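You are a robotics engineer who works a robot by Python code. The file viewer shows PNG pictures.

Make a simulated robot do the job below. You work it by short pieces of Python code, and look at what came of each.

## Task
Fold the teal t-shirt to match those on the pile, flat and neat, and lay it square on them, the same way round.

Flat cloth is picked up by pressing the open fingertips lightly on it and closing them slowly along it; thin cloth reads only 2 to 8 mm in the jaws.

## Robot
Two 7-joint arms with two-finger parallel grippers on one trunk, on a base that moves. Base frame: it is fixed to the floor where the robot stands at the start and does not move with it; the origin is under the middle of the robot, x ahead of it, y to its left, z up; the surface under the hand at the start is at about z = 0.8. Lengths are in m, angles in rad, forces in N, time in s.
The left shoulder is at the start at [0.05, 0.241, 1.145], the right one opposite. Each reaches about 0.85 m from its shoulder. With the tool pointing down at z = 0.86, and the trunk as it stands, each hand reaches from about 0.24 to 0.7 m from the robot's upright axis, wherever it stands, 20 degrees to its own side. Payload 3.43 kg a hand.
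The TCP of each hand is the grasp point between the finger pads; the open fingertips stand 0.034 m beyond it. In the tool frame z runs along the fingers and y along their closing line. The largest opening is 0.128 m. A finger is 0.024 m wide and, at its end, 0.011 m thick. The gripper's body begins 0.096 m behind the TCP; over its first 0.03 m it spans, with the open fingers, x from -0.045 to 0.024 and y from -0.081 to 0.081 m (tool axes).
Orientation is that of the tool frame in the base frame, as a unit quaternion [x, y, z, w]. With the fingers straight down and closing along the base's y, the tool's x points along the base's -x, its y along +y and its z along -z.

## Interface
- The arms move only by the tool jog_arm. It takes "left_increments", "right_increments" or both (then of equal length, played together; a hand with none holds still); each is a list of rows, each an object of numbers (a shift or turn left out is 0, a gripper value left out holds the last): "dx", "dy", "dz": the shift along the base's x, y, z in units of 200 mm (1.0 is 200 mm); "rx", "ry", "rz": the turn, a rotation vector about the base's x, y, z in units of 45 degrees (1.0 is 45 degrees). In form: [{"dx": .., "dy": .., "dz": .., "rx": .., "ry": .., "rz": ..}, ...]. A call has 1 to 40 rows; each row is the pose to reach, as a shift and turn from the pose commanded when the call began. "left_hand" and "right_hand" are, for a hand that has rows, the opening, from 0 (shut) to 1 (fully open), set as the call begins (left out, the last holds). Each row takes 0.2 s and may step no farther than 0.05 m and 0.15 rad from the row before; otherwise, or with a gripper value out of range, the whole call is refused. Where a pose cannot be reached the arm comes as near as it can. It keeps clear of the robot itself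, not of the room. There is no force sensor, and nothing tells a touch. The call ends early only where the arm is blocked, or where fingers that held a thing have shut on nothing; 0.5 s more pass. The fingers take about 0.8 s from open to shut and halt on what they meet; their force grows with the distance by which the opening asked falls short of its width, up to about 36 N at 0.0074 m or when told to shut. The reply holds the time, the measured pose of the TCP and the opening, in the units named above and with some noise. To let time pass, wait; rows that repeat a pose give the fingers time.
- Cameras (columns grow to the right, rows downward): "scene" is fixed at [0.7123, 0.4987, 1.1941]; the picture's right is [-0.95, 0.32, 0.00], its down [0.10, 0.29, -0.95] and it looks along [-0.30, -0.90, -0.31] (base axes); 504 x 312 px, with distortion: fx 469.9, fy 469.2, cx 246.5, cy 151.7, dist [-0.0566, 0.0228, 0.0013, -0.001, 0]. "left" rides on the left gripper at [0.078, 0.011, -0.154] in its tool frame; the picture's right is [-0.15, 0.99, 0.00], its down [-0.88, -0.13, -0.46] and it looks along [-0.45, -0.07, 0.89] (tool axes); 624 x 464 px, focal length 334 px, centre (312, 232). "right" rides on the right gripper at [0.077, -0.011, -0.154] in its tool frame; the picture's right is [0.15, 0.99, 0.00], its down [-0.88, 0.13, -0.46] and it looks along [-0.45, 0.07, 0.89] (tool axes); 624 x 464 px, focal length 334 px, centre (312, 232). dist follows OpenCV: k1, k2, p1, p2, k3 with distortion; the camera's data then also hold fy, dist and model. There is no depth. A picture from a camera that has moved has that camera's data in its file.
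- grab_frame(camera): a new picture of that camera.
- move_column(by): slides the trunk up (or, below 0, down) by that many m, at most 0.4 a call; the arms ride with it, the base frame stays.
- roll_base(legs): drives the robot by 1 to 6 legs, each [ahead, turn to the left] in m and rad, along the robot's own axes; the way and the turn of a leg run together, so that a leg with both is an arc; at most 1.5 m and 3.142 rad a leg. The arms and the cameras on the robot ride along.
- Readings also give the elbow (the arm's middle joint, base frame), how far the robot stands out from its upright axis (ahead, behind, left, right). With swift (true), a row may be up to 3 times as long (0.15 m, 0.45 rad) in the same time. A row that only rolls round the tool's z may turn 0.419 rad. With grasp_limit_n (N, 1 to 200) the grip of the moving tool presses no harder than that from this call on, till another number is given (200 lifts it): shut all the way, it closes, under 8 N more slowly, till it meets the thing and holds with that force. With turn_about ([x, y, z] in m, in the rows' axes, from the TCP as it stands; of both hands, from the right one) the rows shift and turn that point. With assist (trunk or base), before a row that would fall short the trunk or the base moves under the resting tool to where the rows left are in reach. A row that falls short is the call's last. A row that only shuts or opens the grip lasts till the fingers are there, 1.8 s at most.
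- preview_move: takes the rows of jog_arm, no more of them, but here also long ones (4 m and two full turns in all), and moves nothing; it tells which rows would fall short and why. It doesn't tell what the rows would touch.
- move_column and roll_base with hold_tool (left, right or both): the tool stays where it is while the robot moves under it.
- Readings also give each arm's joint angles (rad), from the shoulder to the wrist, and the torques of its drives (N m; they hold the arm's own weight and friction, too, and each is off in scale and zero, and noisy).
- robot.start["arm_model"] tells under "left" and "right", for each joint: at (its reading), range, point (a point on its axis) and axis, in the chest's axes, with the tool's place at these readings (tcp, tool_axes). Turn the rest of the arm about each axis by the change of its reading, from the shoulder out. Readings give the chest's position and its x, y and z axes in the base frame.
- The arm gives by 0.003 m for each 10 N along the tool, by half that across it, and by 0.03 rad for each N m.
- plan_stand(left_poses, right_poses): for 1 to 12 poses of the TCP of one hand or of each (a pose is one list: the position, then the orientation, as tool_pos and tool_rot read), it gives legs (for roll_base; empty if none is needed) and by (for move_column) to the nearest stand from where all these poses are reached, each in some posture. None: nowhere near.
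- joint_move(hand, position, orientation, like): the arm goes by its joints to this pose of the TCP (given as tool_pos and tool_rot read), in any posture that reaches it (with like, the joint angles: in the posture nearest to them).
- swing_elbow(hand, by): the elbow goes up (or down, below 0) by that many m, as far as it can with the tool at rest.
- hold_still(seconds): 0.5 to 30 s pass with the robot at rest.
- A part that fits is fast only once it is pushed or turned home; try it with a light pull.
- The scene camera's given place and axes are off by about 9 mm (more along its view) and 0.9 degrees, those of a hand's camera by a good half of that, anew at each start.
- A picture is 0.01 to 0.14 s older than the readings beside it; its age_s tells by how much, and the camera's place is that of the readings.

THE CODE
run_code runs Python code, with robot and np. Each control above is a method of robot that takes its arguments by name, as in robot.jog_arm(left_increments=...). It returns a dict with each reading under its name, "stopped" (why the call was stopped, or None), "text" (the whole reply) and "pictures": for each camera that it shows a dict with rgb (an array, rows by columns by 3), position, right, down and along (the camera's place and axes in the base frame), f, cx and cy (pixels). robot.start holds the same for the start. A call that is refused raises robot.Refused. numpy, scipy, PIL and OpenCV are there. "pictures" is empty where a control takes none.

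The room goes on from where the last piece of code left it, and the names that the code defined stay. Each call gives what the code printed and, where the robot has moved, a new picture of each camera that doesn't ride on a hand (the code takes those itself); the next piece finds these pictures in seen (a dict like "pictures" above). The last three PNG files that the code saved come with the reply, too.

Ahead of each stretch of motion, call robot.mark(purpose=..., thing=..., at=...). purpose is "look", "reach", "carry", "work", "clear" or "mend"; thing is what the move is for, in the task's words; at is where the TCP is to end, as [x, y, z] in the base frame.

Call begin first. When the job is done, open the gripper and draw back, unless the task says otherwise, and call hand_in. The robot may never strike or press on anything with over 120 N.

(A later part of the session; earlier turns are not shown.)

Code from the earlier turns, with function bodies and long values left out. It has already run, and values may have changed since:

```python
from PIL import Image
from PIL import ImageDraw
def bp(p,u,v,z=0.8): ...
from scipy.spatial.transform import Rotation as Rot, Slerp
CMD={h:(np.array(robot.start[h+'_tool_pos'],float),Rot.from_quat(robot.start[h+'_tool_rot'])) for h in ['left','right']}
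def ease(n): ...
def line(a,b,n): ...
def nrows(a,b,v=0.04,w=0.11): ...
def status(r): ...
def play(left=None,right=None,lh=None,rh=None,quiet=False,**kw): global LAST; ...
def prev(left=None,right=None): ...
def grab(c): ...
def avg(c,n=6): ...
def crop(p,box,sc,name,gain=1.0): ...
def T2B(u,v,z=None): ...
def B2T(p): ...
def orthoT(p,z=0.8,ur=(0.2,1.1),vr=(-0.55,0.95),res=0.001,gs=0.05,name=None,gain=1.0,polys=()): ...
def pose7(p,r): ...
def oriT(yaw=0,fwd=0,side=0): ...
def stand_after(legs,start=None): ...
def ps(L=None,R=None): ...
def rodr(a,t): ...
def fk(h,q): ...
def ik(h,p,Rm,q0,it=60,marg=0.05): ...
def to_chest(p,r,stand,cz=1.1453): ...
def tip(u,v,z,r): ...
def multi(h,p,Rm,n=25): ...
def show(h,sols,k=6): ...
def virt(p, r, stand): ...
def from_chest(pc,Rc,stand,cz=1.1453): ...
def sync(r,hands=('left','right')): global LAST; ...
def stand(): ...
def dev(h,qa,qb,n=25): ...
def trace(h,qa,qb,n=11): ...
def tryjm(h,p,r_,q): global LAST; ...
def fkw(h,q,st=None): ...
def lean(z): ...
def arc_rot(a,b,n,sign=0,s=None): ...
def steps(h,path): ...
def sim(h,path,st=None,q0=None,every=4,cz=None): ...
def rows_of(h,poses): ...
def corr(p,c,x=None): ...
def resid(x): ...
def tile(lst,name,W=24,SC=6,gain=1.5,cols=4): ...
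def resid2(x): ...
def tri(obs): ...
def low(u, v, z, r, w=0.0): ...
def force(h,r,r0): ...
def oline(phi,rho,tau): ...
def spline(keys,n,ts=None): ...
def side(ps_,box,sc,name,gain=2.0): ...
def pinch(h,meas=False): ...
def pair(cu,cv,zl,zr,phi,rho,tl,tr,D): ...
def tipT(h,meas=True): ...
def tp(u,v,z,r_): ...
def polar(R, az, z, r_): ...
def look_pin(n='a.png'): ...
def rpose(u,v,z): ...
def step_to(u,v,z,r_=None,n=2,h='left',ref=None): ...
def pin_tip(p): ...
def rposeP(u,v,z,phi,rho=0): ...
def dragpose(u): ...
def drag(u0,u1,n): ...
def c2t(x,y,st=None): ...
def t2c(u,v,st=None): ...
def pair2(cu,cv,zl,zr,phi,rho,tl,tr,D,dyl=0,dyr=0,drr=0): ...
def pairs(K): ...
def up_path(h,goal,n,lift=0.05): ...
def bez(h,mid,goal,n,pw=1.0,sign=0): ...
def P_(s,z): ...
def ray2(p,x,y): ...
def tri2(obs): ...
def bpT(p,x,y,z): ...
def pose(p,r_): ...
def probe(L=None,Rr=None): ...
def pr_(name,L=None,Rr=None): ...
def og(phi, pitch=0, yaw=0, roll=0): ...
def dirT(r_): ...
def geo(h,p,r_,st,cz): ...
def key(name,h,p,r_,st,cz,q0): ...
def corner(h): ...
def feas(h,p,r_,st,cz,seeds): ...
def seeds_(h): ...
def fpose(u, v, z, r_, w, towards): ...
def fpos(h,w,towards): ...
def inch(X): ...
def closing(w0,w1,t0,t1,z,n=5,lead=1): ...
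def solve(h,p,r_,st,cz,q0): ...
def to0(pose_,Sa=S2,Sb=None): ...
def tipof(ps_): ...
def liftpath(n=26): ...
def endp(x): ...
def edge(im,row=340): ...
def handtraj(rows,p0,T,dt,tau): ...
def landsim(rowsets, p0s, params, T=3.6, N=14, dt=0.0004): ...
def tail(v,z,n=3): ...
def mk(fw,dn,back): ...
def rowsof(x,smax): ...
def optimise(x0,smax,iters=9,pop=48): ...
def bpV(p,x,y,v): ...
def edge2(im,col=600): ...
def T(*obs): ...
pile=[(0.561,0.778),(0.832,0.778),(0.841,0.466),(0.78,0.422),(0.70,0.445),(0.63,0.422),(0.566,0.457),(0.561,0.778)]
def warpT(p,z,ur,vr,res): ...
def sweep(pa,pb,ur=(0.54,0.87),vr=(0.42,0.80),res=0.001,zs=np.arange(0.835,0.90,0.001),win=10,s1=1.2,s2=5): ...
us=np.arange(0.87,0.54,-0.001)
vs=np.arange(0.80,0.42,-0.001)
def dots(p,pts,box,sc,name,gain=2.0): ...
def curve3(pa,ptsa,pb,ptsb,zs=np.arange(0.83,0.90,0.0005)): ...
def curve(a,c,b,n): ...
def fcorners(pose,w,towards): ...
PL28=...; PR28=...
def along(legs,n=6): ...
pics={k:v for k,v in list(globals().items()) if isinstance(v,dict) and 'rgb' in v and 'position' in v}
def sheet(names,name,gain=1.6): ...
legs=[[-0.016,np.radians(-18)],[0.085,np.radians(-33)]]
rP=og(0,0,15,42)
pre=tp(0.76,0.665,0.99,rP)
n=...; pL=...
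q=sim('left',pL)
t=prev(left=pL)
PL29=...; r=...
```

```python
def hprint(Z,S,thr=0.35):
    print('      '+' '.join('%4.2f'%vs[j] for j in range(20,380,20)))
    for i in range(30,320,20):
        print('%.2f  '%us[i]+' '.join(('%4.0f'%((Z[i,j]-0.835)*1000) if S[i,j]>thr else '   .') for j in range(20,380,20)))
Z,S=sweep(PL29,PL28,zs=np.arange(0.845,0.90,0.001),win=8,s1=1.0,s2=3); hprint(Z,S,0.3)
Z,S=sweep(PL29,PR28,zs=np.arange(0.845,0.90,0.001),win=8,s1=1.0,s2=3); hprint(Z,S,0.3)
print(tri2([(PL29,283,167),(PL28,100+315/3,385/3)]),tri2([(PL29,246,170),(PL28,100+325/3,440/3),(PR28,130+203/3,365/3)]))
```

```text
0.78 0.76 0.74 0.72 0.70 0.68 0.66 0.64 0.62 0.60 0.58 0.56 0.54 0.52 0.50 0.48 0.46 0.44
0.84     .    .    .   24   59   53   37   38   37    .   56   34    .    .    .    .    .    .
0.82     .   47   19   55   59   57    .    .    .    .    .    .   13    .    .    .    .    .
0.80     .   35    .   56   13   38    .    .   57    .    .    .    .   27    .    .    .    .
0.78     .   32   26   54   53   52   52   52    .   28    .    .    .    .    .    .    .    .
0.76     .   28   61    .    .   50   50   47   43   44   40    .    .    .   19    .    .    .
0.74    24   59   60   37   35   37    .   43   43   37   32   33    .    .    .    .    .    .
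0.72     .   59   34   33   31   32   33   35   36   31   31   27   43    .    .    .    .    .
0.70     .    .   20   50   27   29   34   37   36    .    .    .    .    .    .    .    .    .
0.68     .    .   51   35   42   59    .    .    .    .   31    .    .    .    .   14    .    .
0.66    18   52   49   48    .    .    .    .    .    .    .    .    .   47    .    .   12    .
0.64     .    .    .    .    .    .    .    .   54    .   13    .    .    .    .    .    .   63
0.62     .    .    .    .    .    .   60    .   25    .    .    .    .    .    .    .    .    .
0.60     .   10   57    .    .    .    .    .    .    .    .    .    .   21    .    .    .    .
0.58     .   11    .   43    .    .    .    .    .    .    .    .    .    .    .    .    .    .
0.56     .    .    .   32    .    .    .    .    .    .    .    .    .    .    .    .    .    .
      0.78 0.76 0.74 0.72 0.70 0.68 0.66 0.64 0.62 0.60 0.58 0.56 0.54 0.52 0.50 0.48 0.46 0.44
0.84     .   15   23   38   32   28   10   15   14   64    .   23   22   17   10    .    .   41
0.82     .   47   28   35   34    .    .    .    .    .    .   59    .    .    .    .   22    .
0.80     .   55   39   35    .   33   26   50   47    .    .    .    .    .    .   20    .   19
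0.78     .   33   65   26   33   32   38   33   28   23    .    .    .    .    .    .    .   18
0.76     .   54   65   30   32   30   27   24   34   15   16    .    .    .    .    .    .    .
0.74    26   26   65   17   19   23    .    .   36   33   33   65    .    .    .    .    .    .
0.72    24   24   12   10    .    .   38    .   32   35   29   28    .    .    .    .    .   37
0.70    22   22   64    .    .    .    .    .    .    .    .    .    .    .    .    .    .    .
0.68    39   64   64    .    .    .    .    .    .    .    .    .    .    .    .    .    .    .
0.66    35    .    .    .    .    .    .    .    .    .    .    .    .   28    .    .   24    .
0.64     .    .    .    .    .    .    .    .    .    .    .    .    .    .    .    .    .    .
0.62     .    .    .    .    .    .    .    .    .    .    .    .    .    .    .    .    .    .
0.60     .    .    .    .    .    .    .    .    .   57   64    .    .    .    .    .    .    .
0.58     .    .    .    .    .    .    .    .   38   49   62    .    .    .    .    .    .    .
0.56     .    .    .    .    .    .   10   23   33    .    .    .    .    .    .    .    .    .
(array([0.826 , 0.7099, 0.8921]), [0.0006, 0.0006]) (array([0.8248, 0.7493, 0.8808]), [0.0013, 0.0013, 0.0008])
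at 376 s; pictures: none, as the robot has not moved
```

```python
def low(u,v,z,r_):
    # pose whose lowest fingertip edge (middle between both fingers) is at u,v,z
    X=r_.apply([1,0,0]); c=np.array(T2B(u,v,z))+0.012*X*np.sign(X[2])
    return (c-0.034*r_.apply([0,0,1]),r_)
rP=og(0,0,12,44)
a=low(0.806,0.714,0.905,rP); b=low(0.812,0.729,0.861,rP)
robot.mark(purpose='work',thing='teal t-shirt: pat the fold flat',at=list(map(float,b[0])))
pL=curve(CMD['left'],low(0.803,0.71,0.95,rP)[0],a,6)
r=play(left=pL,lh=0.022/0.128); REF=r
P30=corr(avg('left',4),'left')
r=play(left=line(a,b,6)); print(force('left',r,REF))
P31=corr(avg('left',4),'left')
crop(P30,(100,40,540,340),3,'c1.png',1.7); crop(P31,(100,40,540,340),3,'c2.png',1.7)
```

```text
t 377.2 stopped None
left [0.9126 0.5469 0.9377] err [ 0.0002  0.0001 -0.0001] rot err 0.005 w 0.0224 q [1.632, 1.117, -1.824, 0.876, -1.424, 0.668, 0.007]
right [ 0.7538 -0.3735  1.0674] err [-0.0001 -0.0002  0.0001] rot err 0.002 w 0.0284 q [1.688, 0.651, -1.36, 1.007, -1.648, 1.225, 1.583]
t 378.7 stopped None
left [0.9209 0.5604 0.8937] err [-0.0003 -0.     -0.0001] rot err 0.003 w 0.0224 q [1.478, 1.044, -1.754, 0.7, -1.276, 0.606, -0.168]
right [ 0.7538 -0.3734  1.0674] err [-0.0001 -0.0001  0.0001] rot err 0.002 w 0.0284 q [1.688, 0.649, -1.36, 1.007, -1.648, 1.225, 1.583]
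[ 3.7  0.2 -0.4]
at 379 s; pictures: scene, c1.png, c2.png
```

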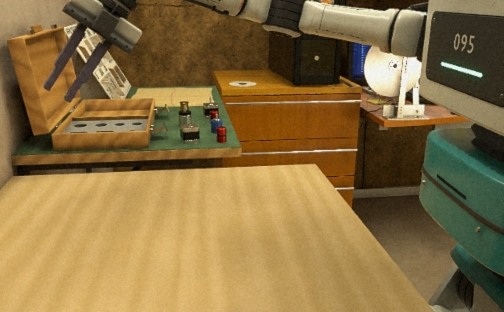

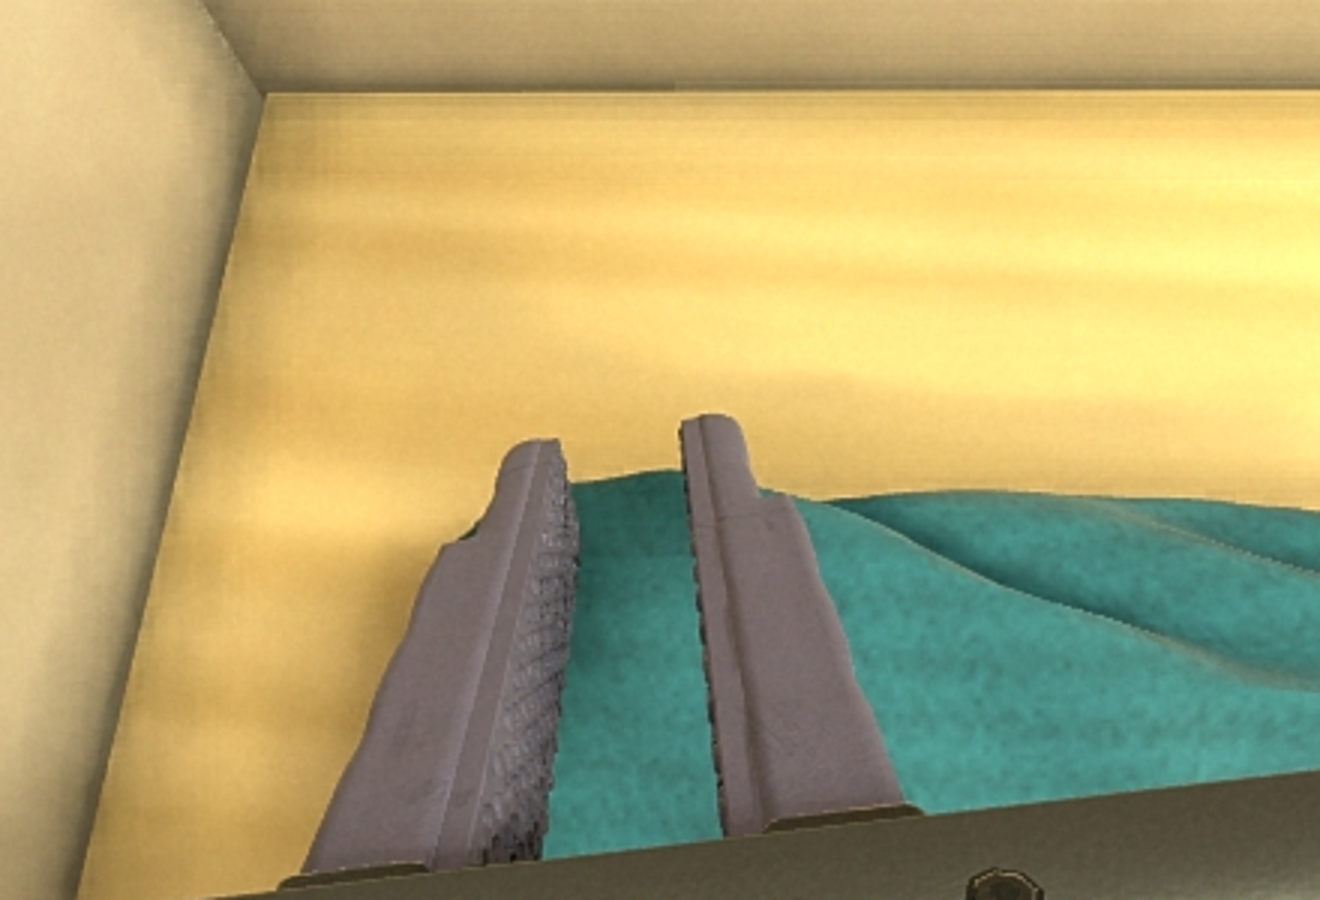

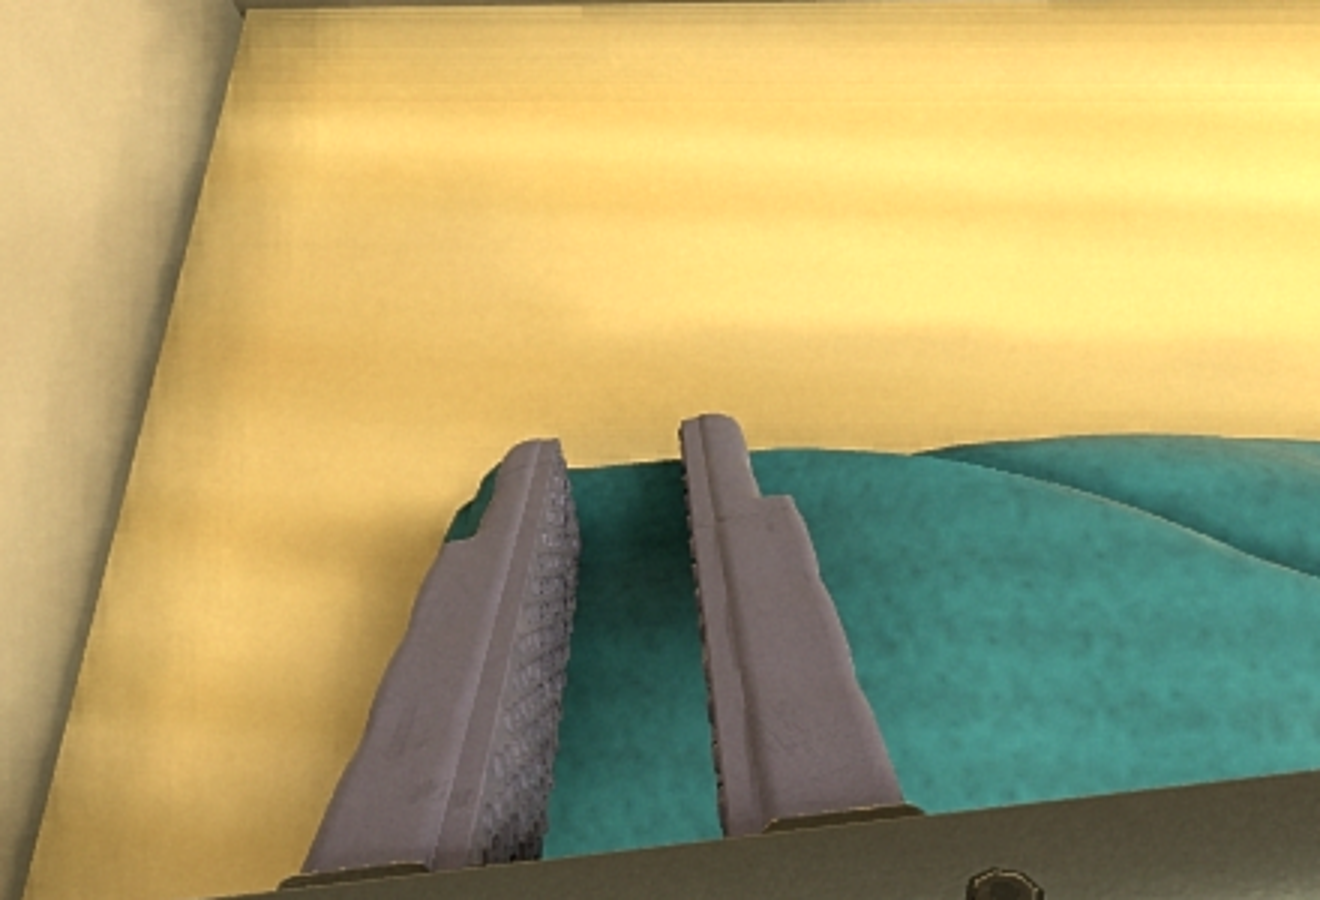

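```python
R1_=r
for z,u,v in [(0.853,0.815,0.735),(0.849,0.816,0.738)]:
    r=play(left=line(CMD['left'],low(u,v,z,rP),2),quiet=True); F=force('left',r,R1_); print(z,F,np.round(tipT('left')-tipT('left',False),4))
    if F[2]>5: break
P32=corr(avg('left',4),'left'); crop(P32,(100,40,600,340),3,'c2.png',1.7)
```

```text
0.853 [ 2.7  0.7 -0.7] [-0.0005 -0.0003  0.0006]
0.849 [ 2.3 -0.1  0.6] [-0.     -0.0005  0.0012]
at 380 s; pictures: scene, c2.png
```

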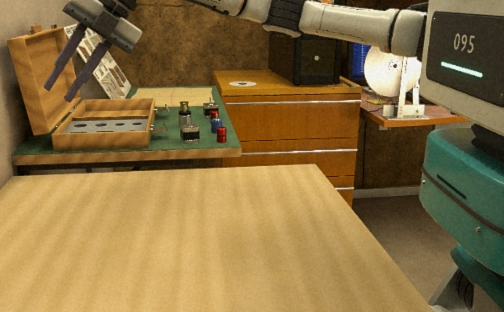

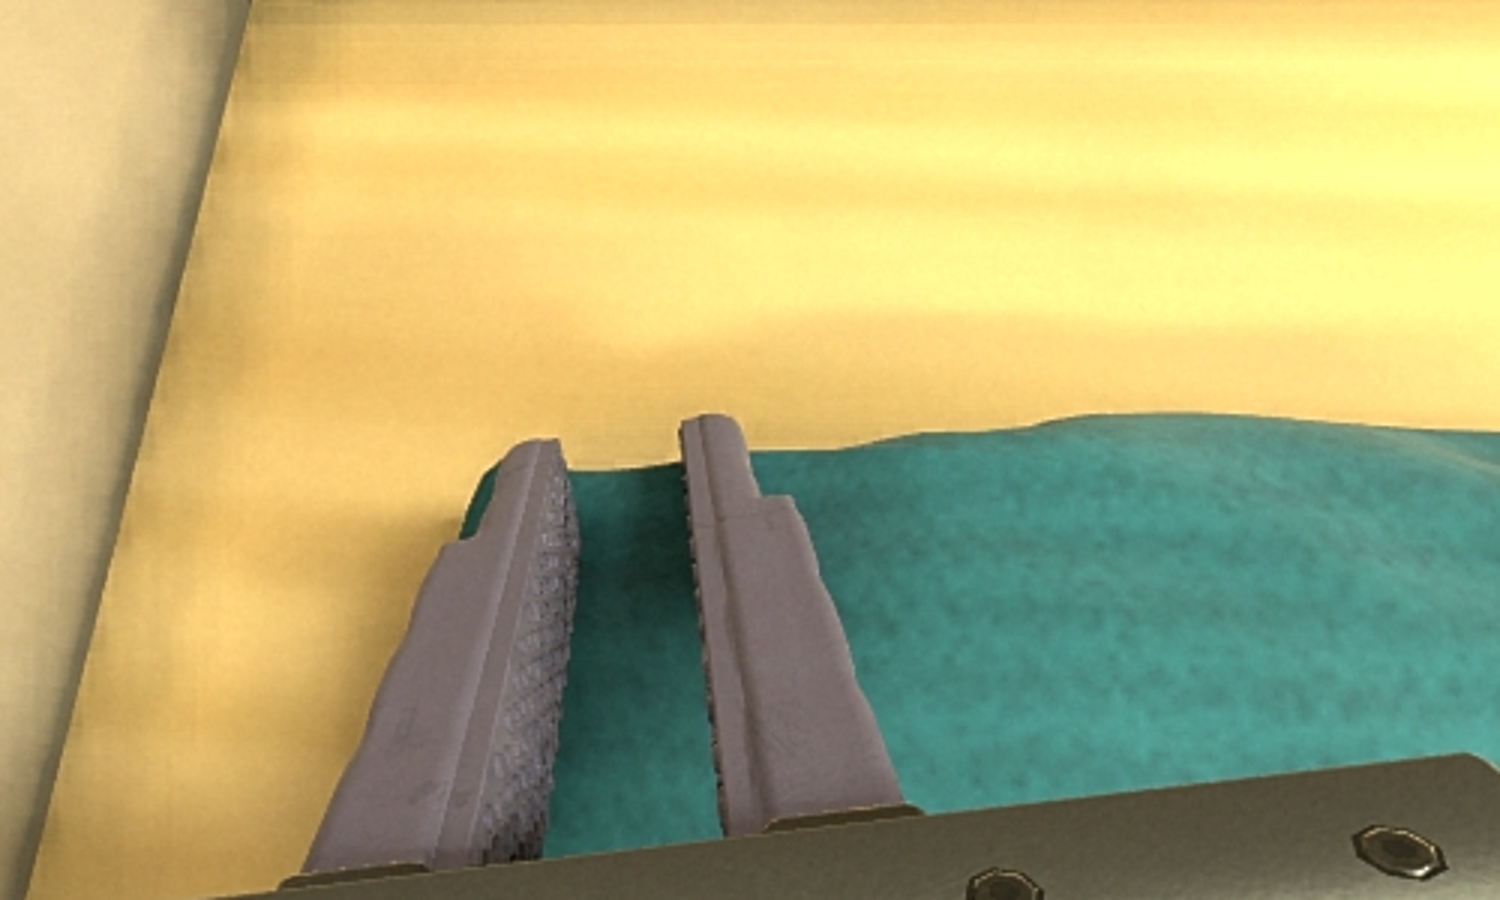

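```python
r=play(left=line(CMD['left'],low(0.816,0.739,0.8455,rP),2),quiet=True); print(force('left',r,R1_),np.round(tipT('left')-tipT('left',False),4))
pL=curve(CMD['left'],low(0.812,0.738,0.90,rP)[0],low(0.765,0.728,0.915,rP),6)
r=play(left=pL,quiet=True)
P33=corr(avg('left',6),'left'); crop(P33,(100,40,600,340),3,'c2.png',1.7)
orthoT(P33,z=0.865,ur=(0.65,0.92),vr=(0.5,0.84),res=0.0004,gs=0.05,name='o2.png',gain=1.6,polys=[pile])
```

```text
[ 2.5 -0.7  2.9] [ 0.0002 -0.      0.0024]
at 383 s; pictures: scene, c2.png, o2.png
```

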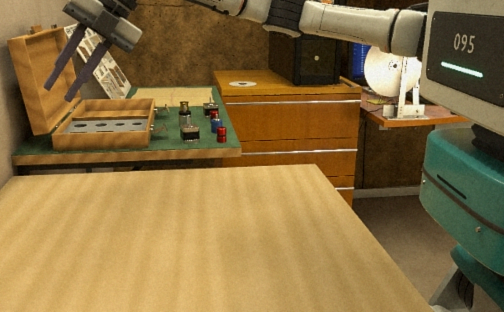

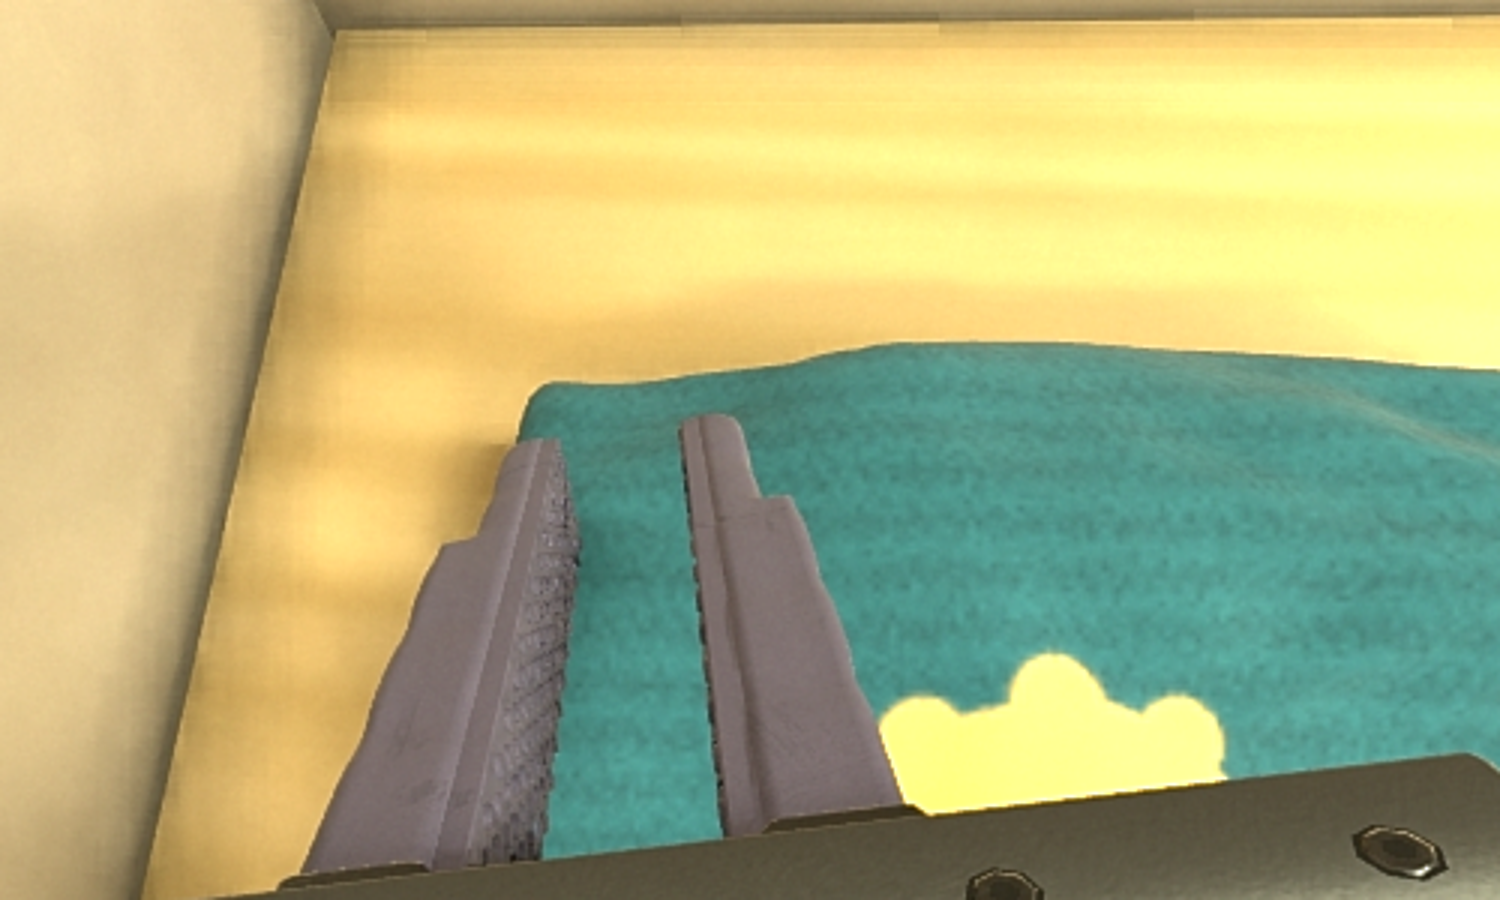

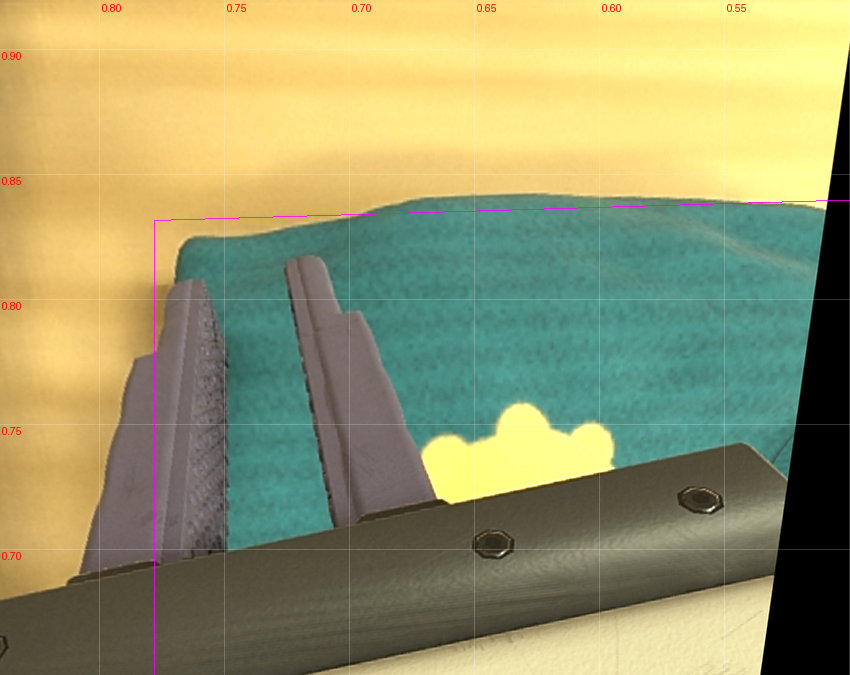

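```python
def hop(a,b,top,n):
    # cubic arc from pose a up over height top and down to pose b
    s=ease(n); sl=Slerp([0,1],Rot.concatenate([a[1],b[1]])); A=np.asarray(a[0]); B=np.asarray(b[0])
    h=np.array([0,0,top/0.75]); C1=A+h; C2=B+h
    return [((1-t)**3*A+3*t*(1-t)**2*C1+3*t*t*(1-t)*C2+t**3*B,sl(min(t,1.0))) for t in s]
b2=low(0.762,0.733,0.848,og(0,0,10,40))
robot.mark(purpose='work',thing='teal t-shirt: pat the fold flat',at=list(map(float,b2[0])))
r=play(left=line(CMD['left'],b2,6),lh=0.035/0.128,quiet=True); print(np.round(tipT('left')-tipT('left',False),4))
Pa=corr(avg('left',3),'left')
b3=low(0.692,0.732,0.848,og(0,0,8,34))
robot.mark(purpose='work',thing='teal t-shirt: pat the fold flat',at=list(map(float,b3[0])))
r=play(left=hop(CMD['left'],b3,0.048,10),quiet=True); print(np.round(tipT('left')-tipT('left',False),4))
Pb=corr(avg('left',3),'left')
crop(Pa,(100,0,600,340),2,'c1.png',1.7); crop(Pb,(100,0,600,340),2,'c2.png',1.7)
```

```text
[ 0.0003 -0.0006  0.0023]
[0.0001 0.0005 0.0001]
at 387 s; pictures: scene, c1.png, c2.png
```

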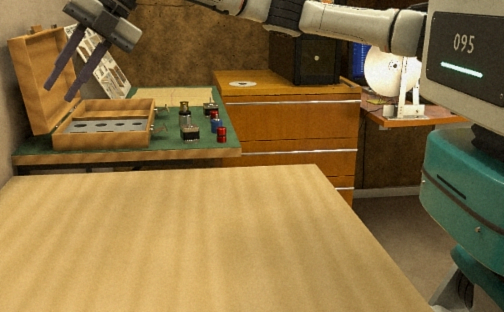

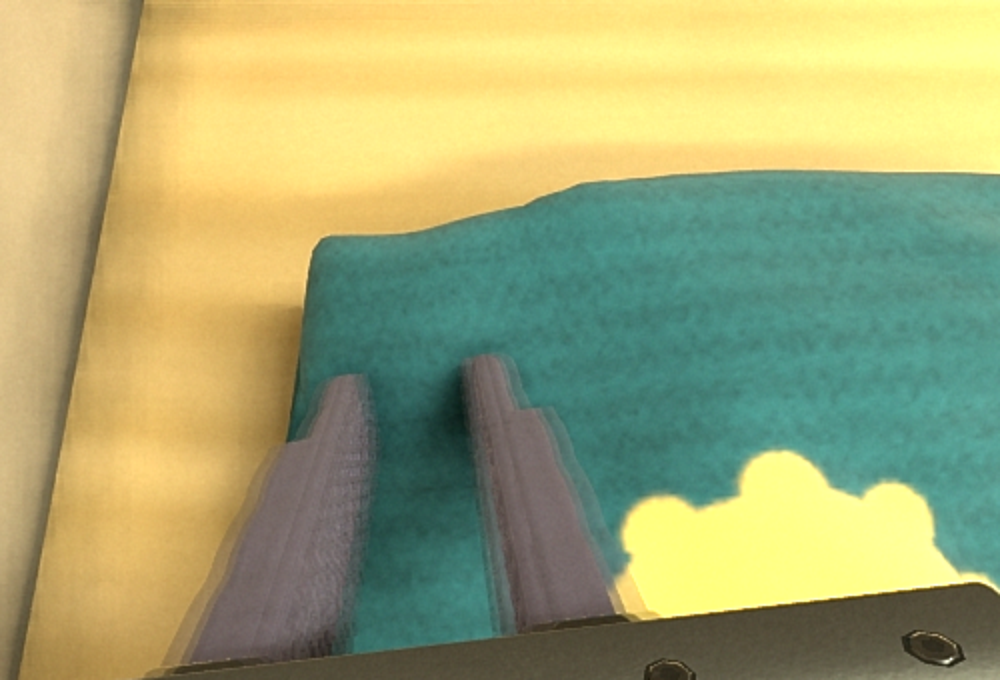

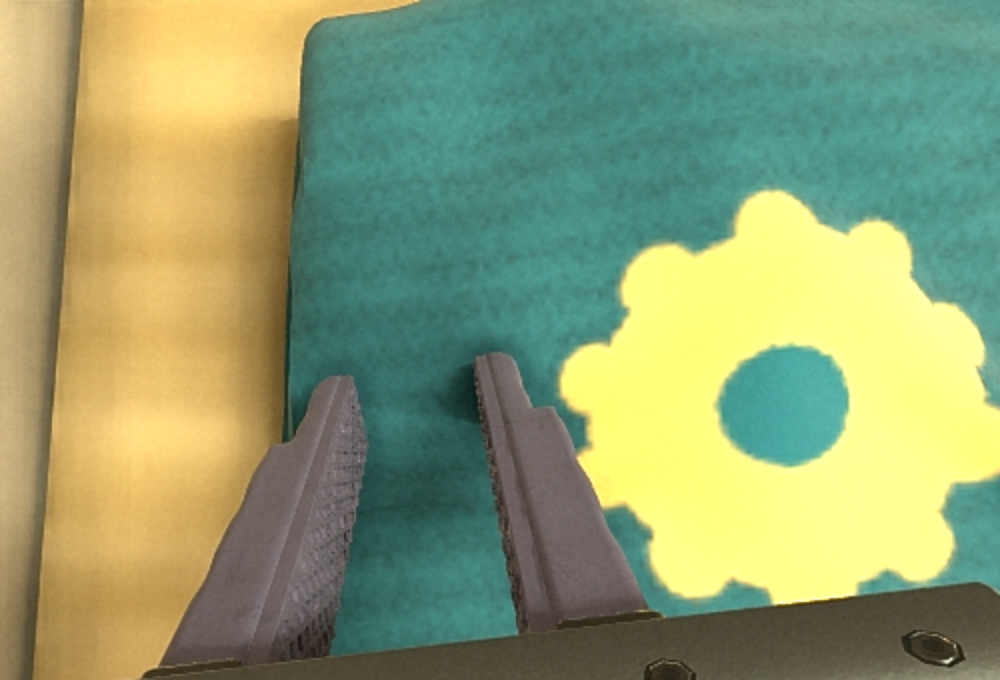

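```python
b4=low(0.603,0.732,0.847,og(0,0,6,28))
robot.mark(purpose='work',thing='teal t-shirt: pat the fold flat',at=list(map(float,b4[0])))
r=play(left=hop(CMD['left'],b4,0.045,10),quiet=True); print(np.round(tipT('left')-tipT('left',False),4))
Pc=corr(avg('left',3),'left')
v1=tp(0.62,0.68,0.99,og(0,0,0,28))
robot.mark(purpose='reach',thing='far edge of the teal t-shirt',at=list(map(float,tip(0.80,0.62,0.90,og(0,0,5,38)))))
pL=curve(CMD['left'],low(0.603,0.73,0.95,og(0,0,6,28))[0],v1,7); print(steps('left',pL))
r=play(left=pL,quiet=True); r=play(left=[CMD['left']],lh=0.12/0.128,quiet=True) if False else r
P34_=corr(avg('left',8),'left')
crop(Pc,(100,0,600,340),2,'c1.png',1.7); crop(P34_,(0,0,624,400),2,'c2.png',1.7)
orthoT(P34_,z=0.86,ur=(0.5,0.92),vr=(0.38,0.84),res=0.0005,gs=0.05,name='o2.png',gain=1.6,polys=[pile])
```

```text
[-0.0001 -0.0001  0.0019]
(np.float64(0.028), 0.019)
at 391 s; pictures: scene, c1.png, c2.png, o2.png
```

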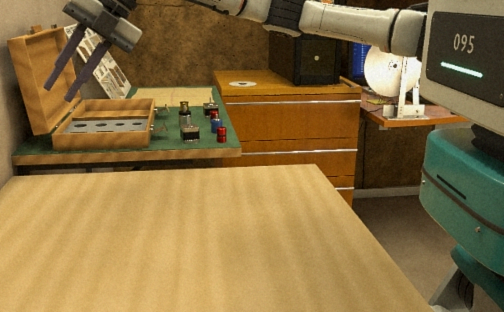

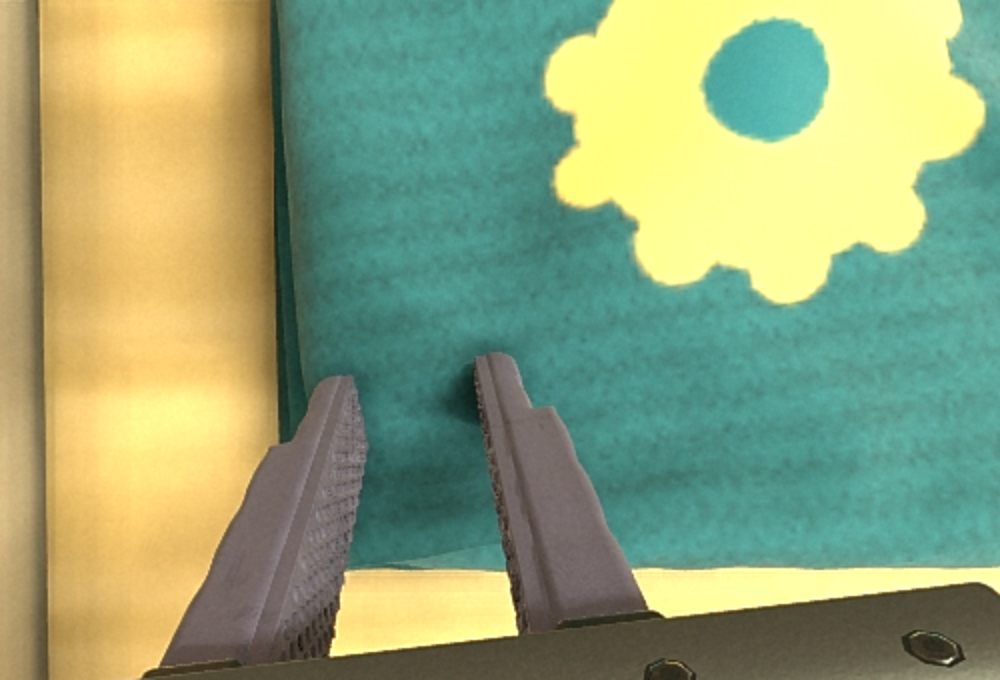

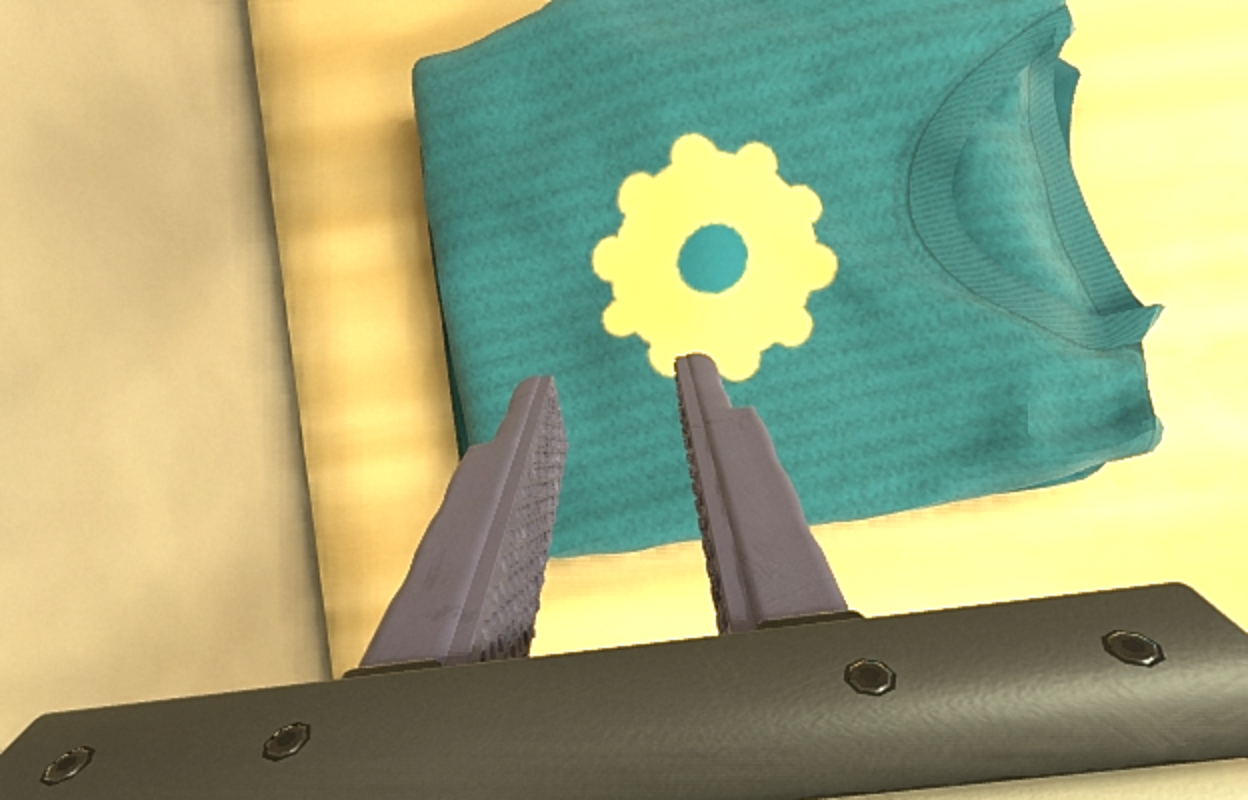

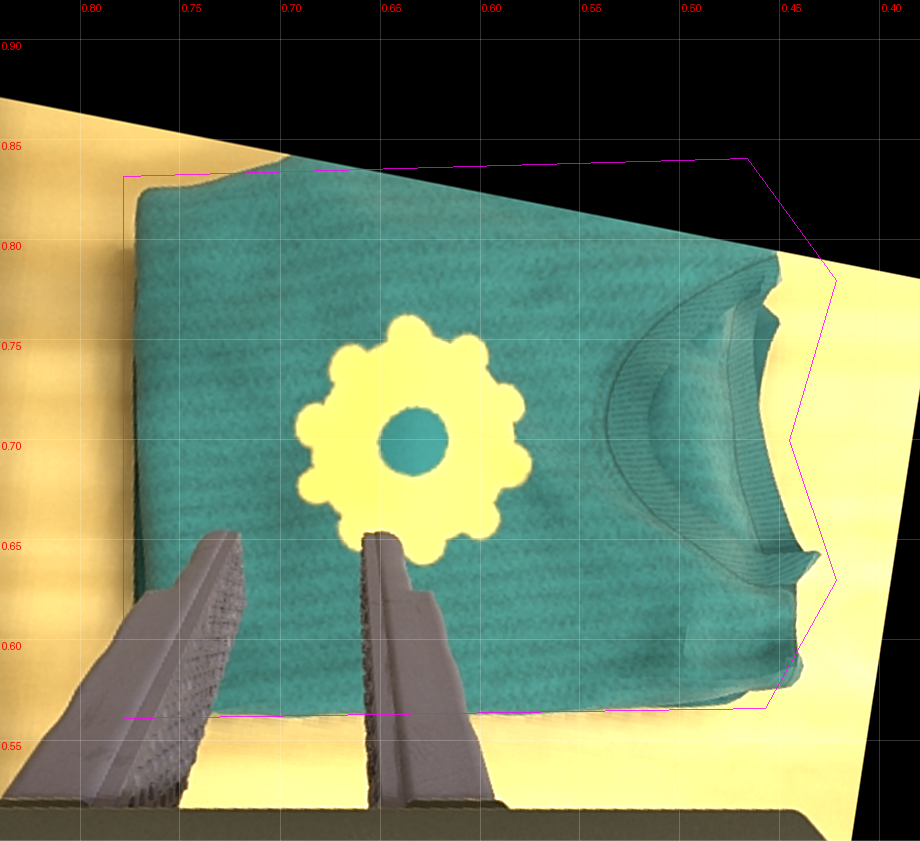

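```python
v2=tp(0.755,0.615,0.985,og(0,0,0,33))
r=play(left=line(CMD['left'],v2,6),lh=0.07/0.128,quiet=True)
P35_=corr(avg('left',8),'left')
crop(P35_,(0,0,624,400),2,'c2.png',1.7)
orthoT(P35_,z=0.86,ur=(0.5,0.92),vr=(0.38,0.84),res=0.0005,gs=0.05,name='o2.png',gain=1.6,polys=[pile])
Z,S=sweep(P34_,P35_,zs=np.arange(0.84,0.90,0.001),win=8,s1=1.0,s2=3); hprint(Z,S,0.3)
```

```text
0.78 0.76 0.74 0.72 0.70 0.68 0.66 0.64 0.62 0.60 0.58 0.56 0.54 0.52 0.50 0.48 0.46 0.44
0.84    15   21   22   27    .   40   27   12    .    .    .    .    .    .    .    .    .    .
0.82    20   25   64   32   36   39    6   10    6    5    5    .    .    .    .    .    .    .
0.80    23   31   34   34   36   40   43   43   42   42   39    .    .    .    6    6    .    .
0.78    65   30   34   33    .    .   42   44   43   42   39    .   39   38   38   36    .   45
0.76     .   65   32    .    .    .   39   40   38   35   34    .    .   35   29   25   10    5
0.74    55    .    .    .    .   31   36   39   36   30   26    .    .    .   24   18    9    5
0.72     .    .    .    .   27   28   30   35   34   29   25    .    .    .    .   18   10    5
0.70     .    .    .    .   24   24   34   35   33   30   29   25    .    .    .   18   10    7
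0.68    46    .    .    .   24   28   34   35   34   24   25   28    .   54    .    .   10    7
0.66     .    .    .    9    .   33    .    .    .    .   23   22    .    .    .    .    .    8
0.64     .    .    .    .    .    .    .    .    .    .    .    .    .    .    .    .    .    .
0.62     .    .    .    .    .    .    .    .    .    .    .    .    .    .    .    .    .    .
0.60     .    .    .    .    .    .    .    .    .   41   43   49    .    .   57   32    .    .
0.58     .    .    .    .    8   17    .    .    .    .    8   16    .    .    .    .    .   51
0.56     .    .    .   38   41   45    .    .    .   64   65   65   65    .    .    .    .    5
at 393 s; pictures: scene, c2.png, o2.png
```

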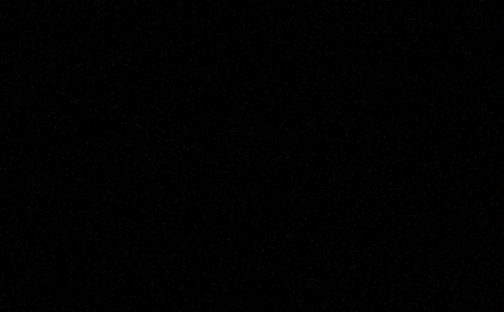

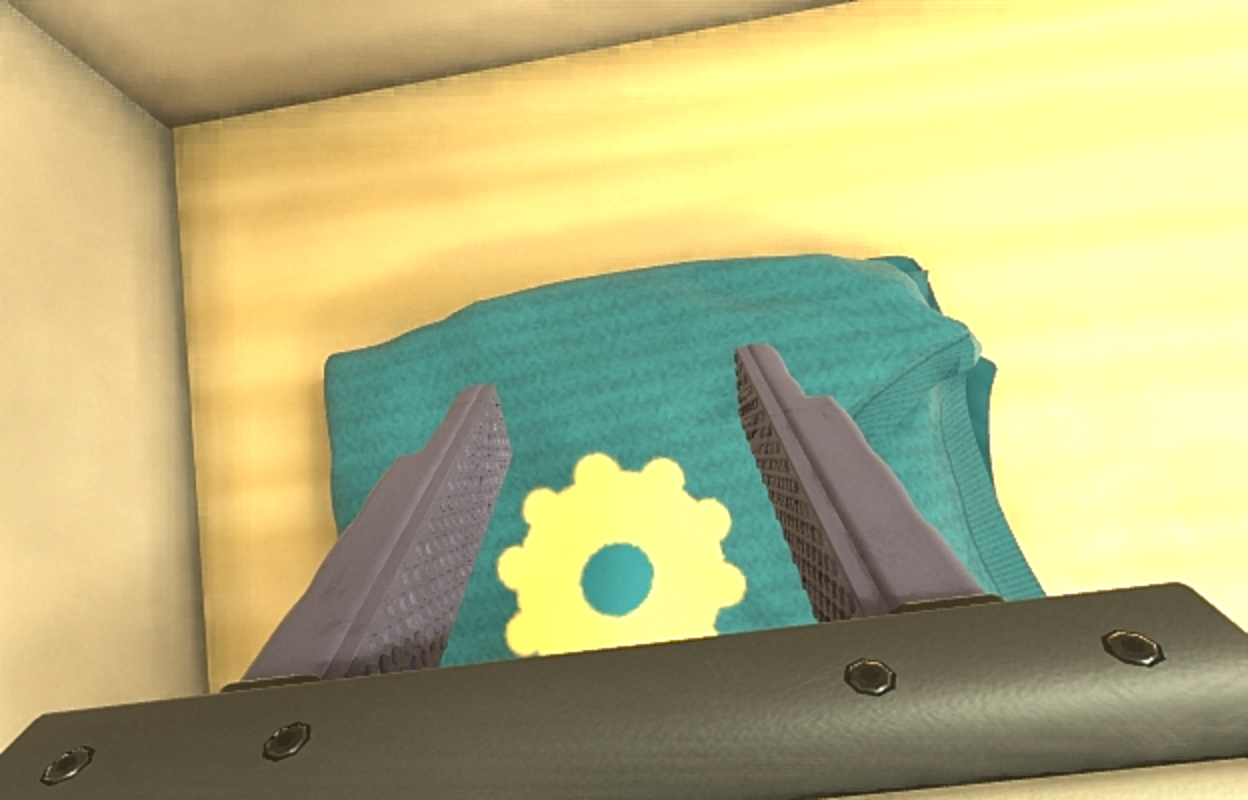

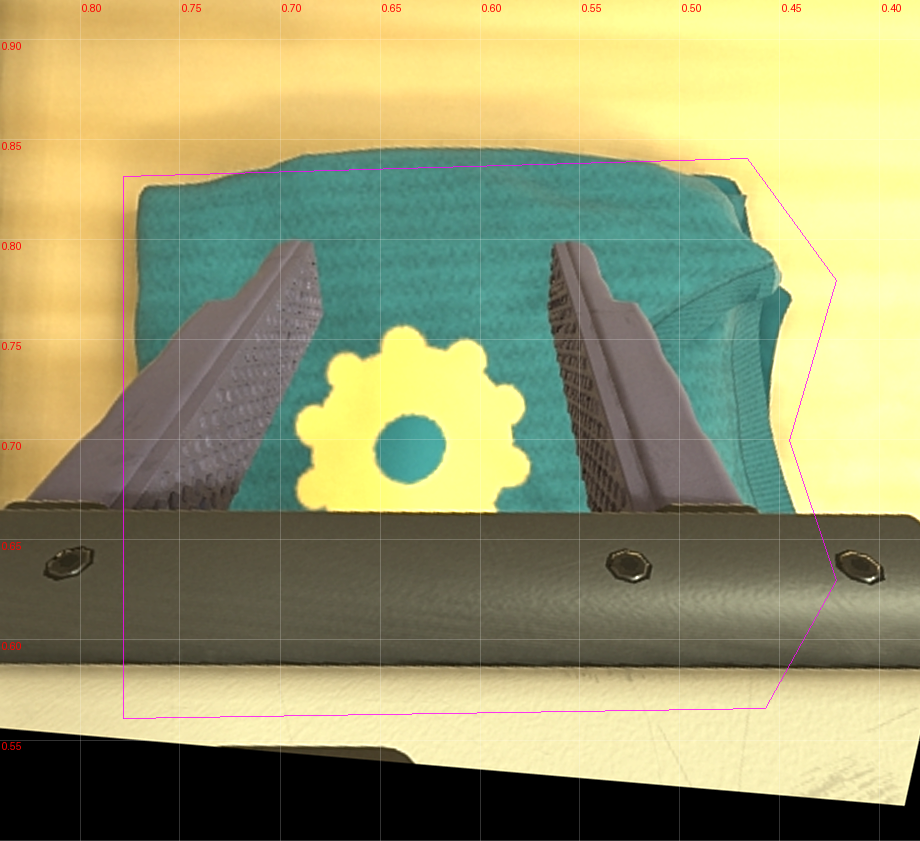

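```python
rQ=og(0,0,3,36)
b5=low(0.797,0.645,0.856,rQ)
robot.mark(purpose='work',thing='teal t-shirt: pat the far side flat',at=list(map(float,b5[0])))
pL=curve(CMD['left'],low(0.79,0.645,0.93,rQ)[0],b5,8)
r=play(left=pL,lh=0.045/0.128,quiet=True); d=tipT('left')-tipT('left',False); print(np.round(d,4)); R2_=r
for z in (0.852,0.849):
    if d[2]>0.0025: break
    r=play(left=line(CMD['left'],low(0.798,0.645,z,rQ),1),quiet=True); d=tipT('left')-tipT('left',False); print(z,np.round(d,4),force('left',r,R2_))
Pa=corr(avg('left',3),'left'); crop(Pa,(50,60,624,360),2,'c1.png',1.7)
```

```text
[ 0.0001 -0.0004  0.0001]
0.852 [-0.0002  0.0004  0.0009] [-0.3 -0.1  0.9]
0.849 [-0.0005  0.0001  0.0019] [-0.3 -0.   2.3]
at 396 s; pictures: scene, c1.png
```

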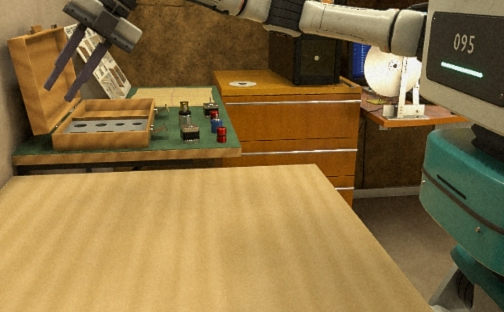

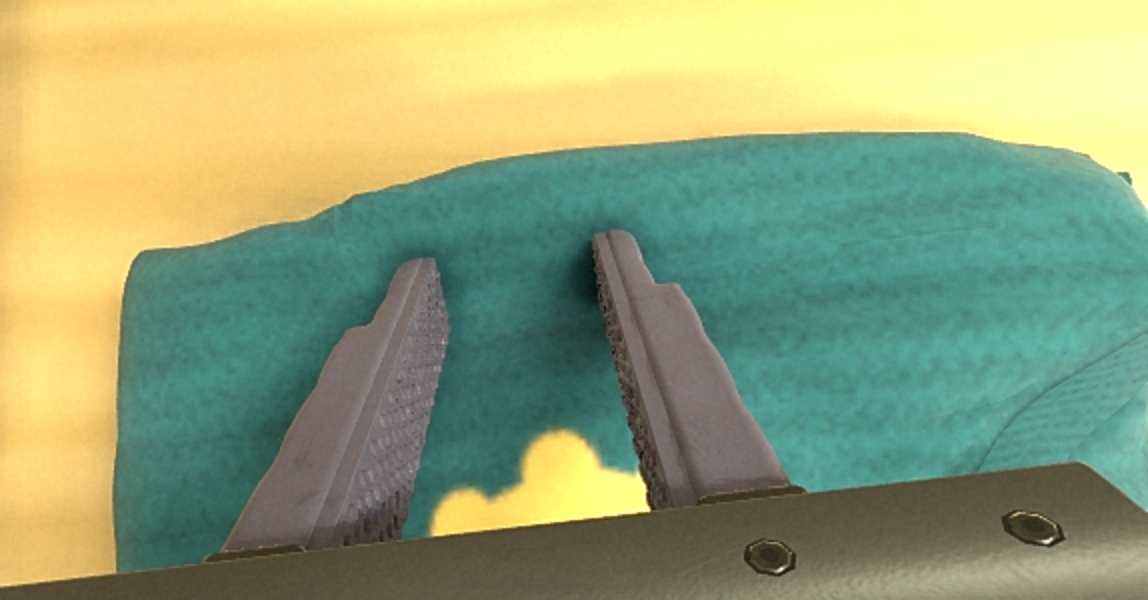

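```python
up=low(0.80,0.56,0.915,rQ)
pL=curve(CMD['left'],low(0.797,0.645,0.915,rQ)[0],up,6)
r=play(left=pL,quiet=True)
P36_=corr(avg('left',8),'left'); crop(P36_,(0,60,624,360),2,'c1.png',1.7)
orthoT(P36_,z=0.86,ur=(0.65,0.92),vr=(0.38,0.84),res=0.0005,gs=0.05,name='o2.png',gain=1.6,polys=[pile])
```

```text
at 397 s; pictures: scene, c1.png, o2.png
```

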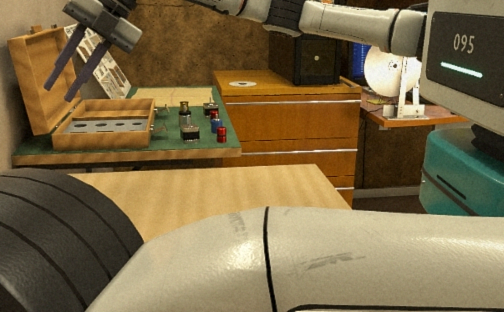

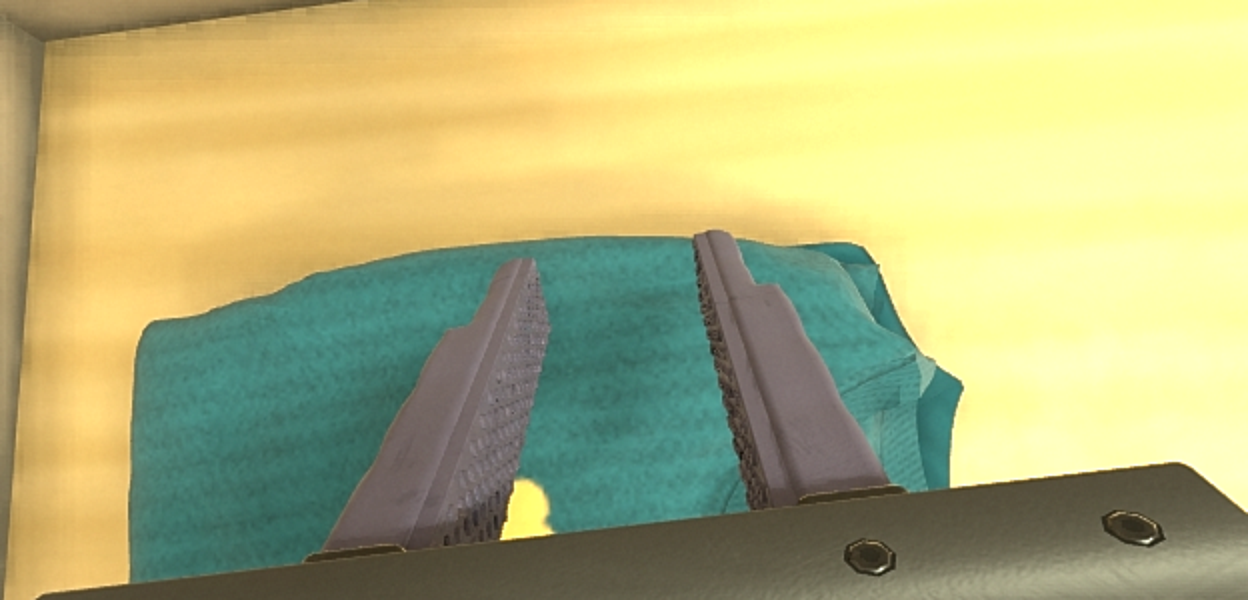

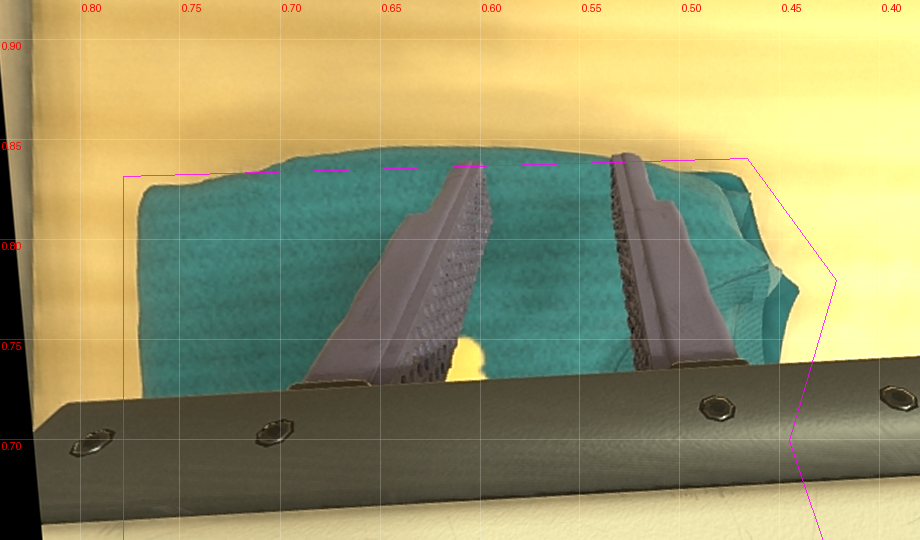

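```python
b6=low(0.812,0.540,0.850,rQ)
robot.mark(purpose='work',thing='teal t-shirt: pat the far shoulder flat',at=list(map(float,b6[0])))
r=play(left=curve(CMD['left'],low(0.809,0.541,0.895,rQ)[0],b6,6),quiet=True); print(np.round(tipT('left')-tipT('left',False),4))
Pa=corr(avg('left',3),'left')
b7=low(0.822,0.640,0.848,og(0,0,3,38))
robot.mark(purpose='work',thing='teal t-shirt: pat the far edge flat',at=list(map(float,b7[0])))
pL=hop(CMD['left'],b7,0.052,11); t=prev(left=pL); print(t)
r=play(left=pL,quiet=True); print(np.round(tipT('left')-tipT('left',False),4))
Pb=corr(avg('left',3),'left')
crop(Pa,(0,60,624,360),2,'c1.png',1.7); crop(Pb,(0,60,624,360),2,'c2.png',1.7)
```

```text
[-0.0004  0.0001  0.0013]
every row is in reach
[ 0.0004 -0.      0.0011]
at 402 s; pictures: scene, c1.png, c2.png
```

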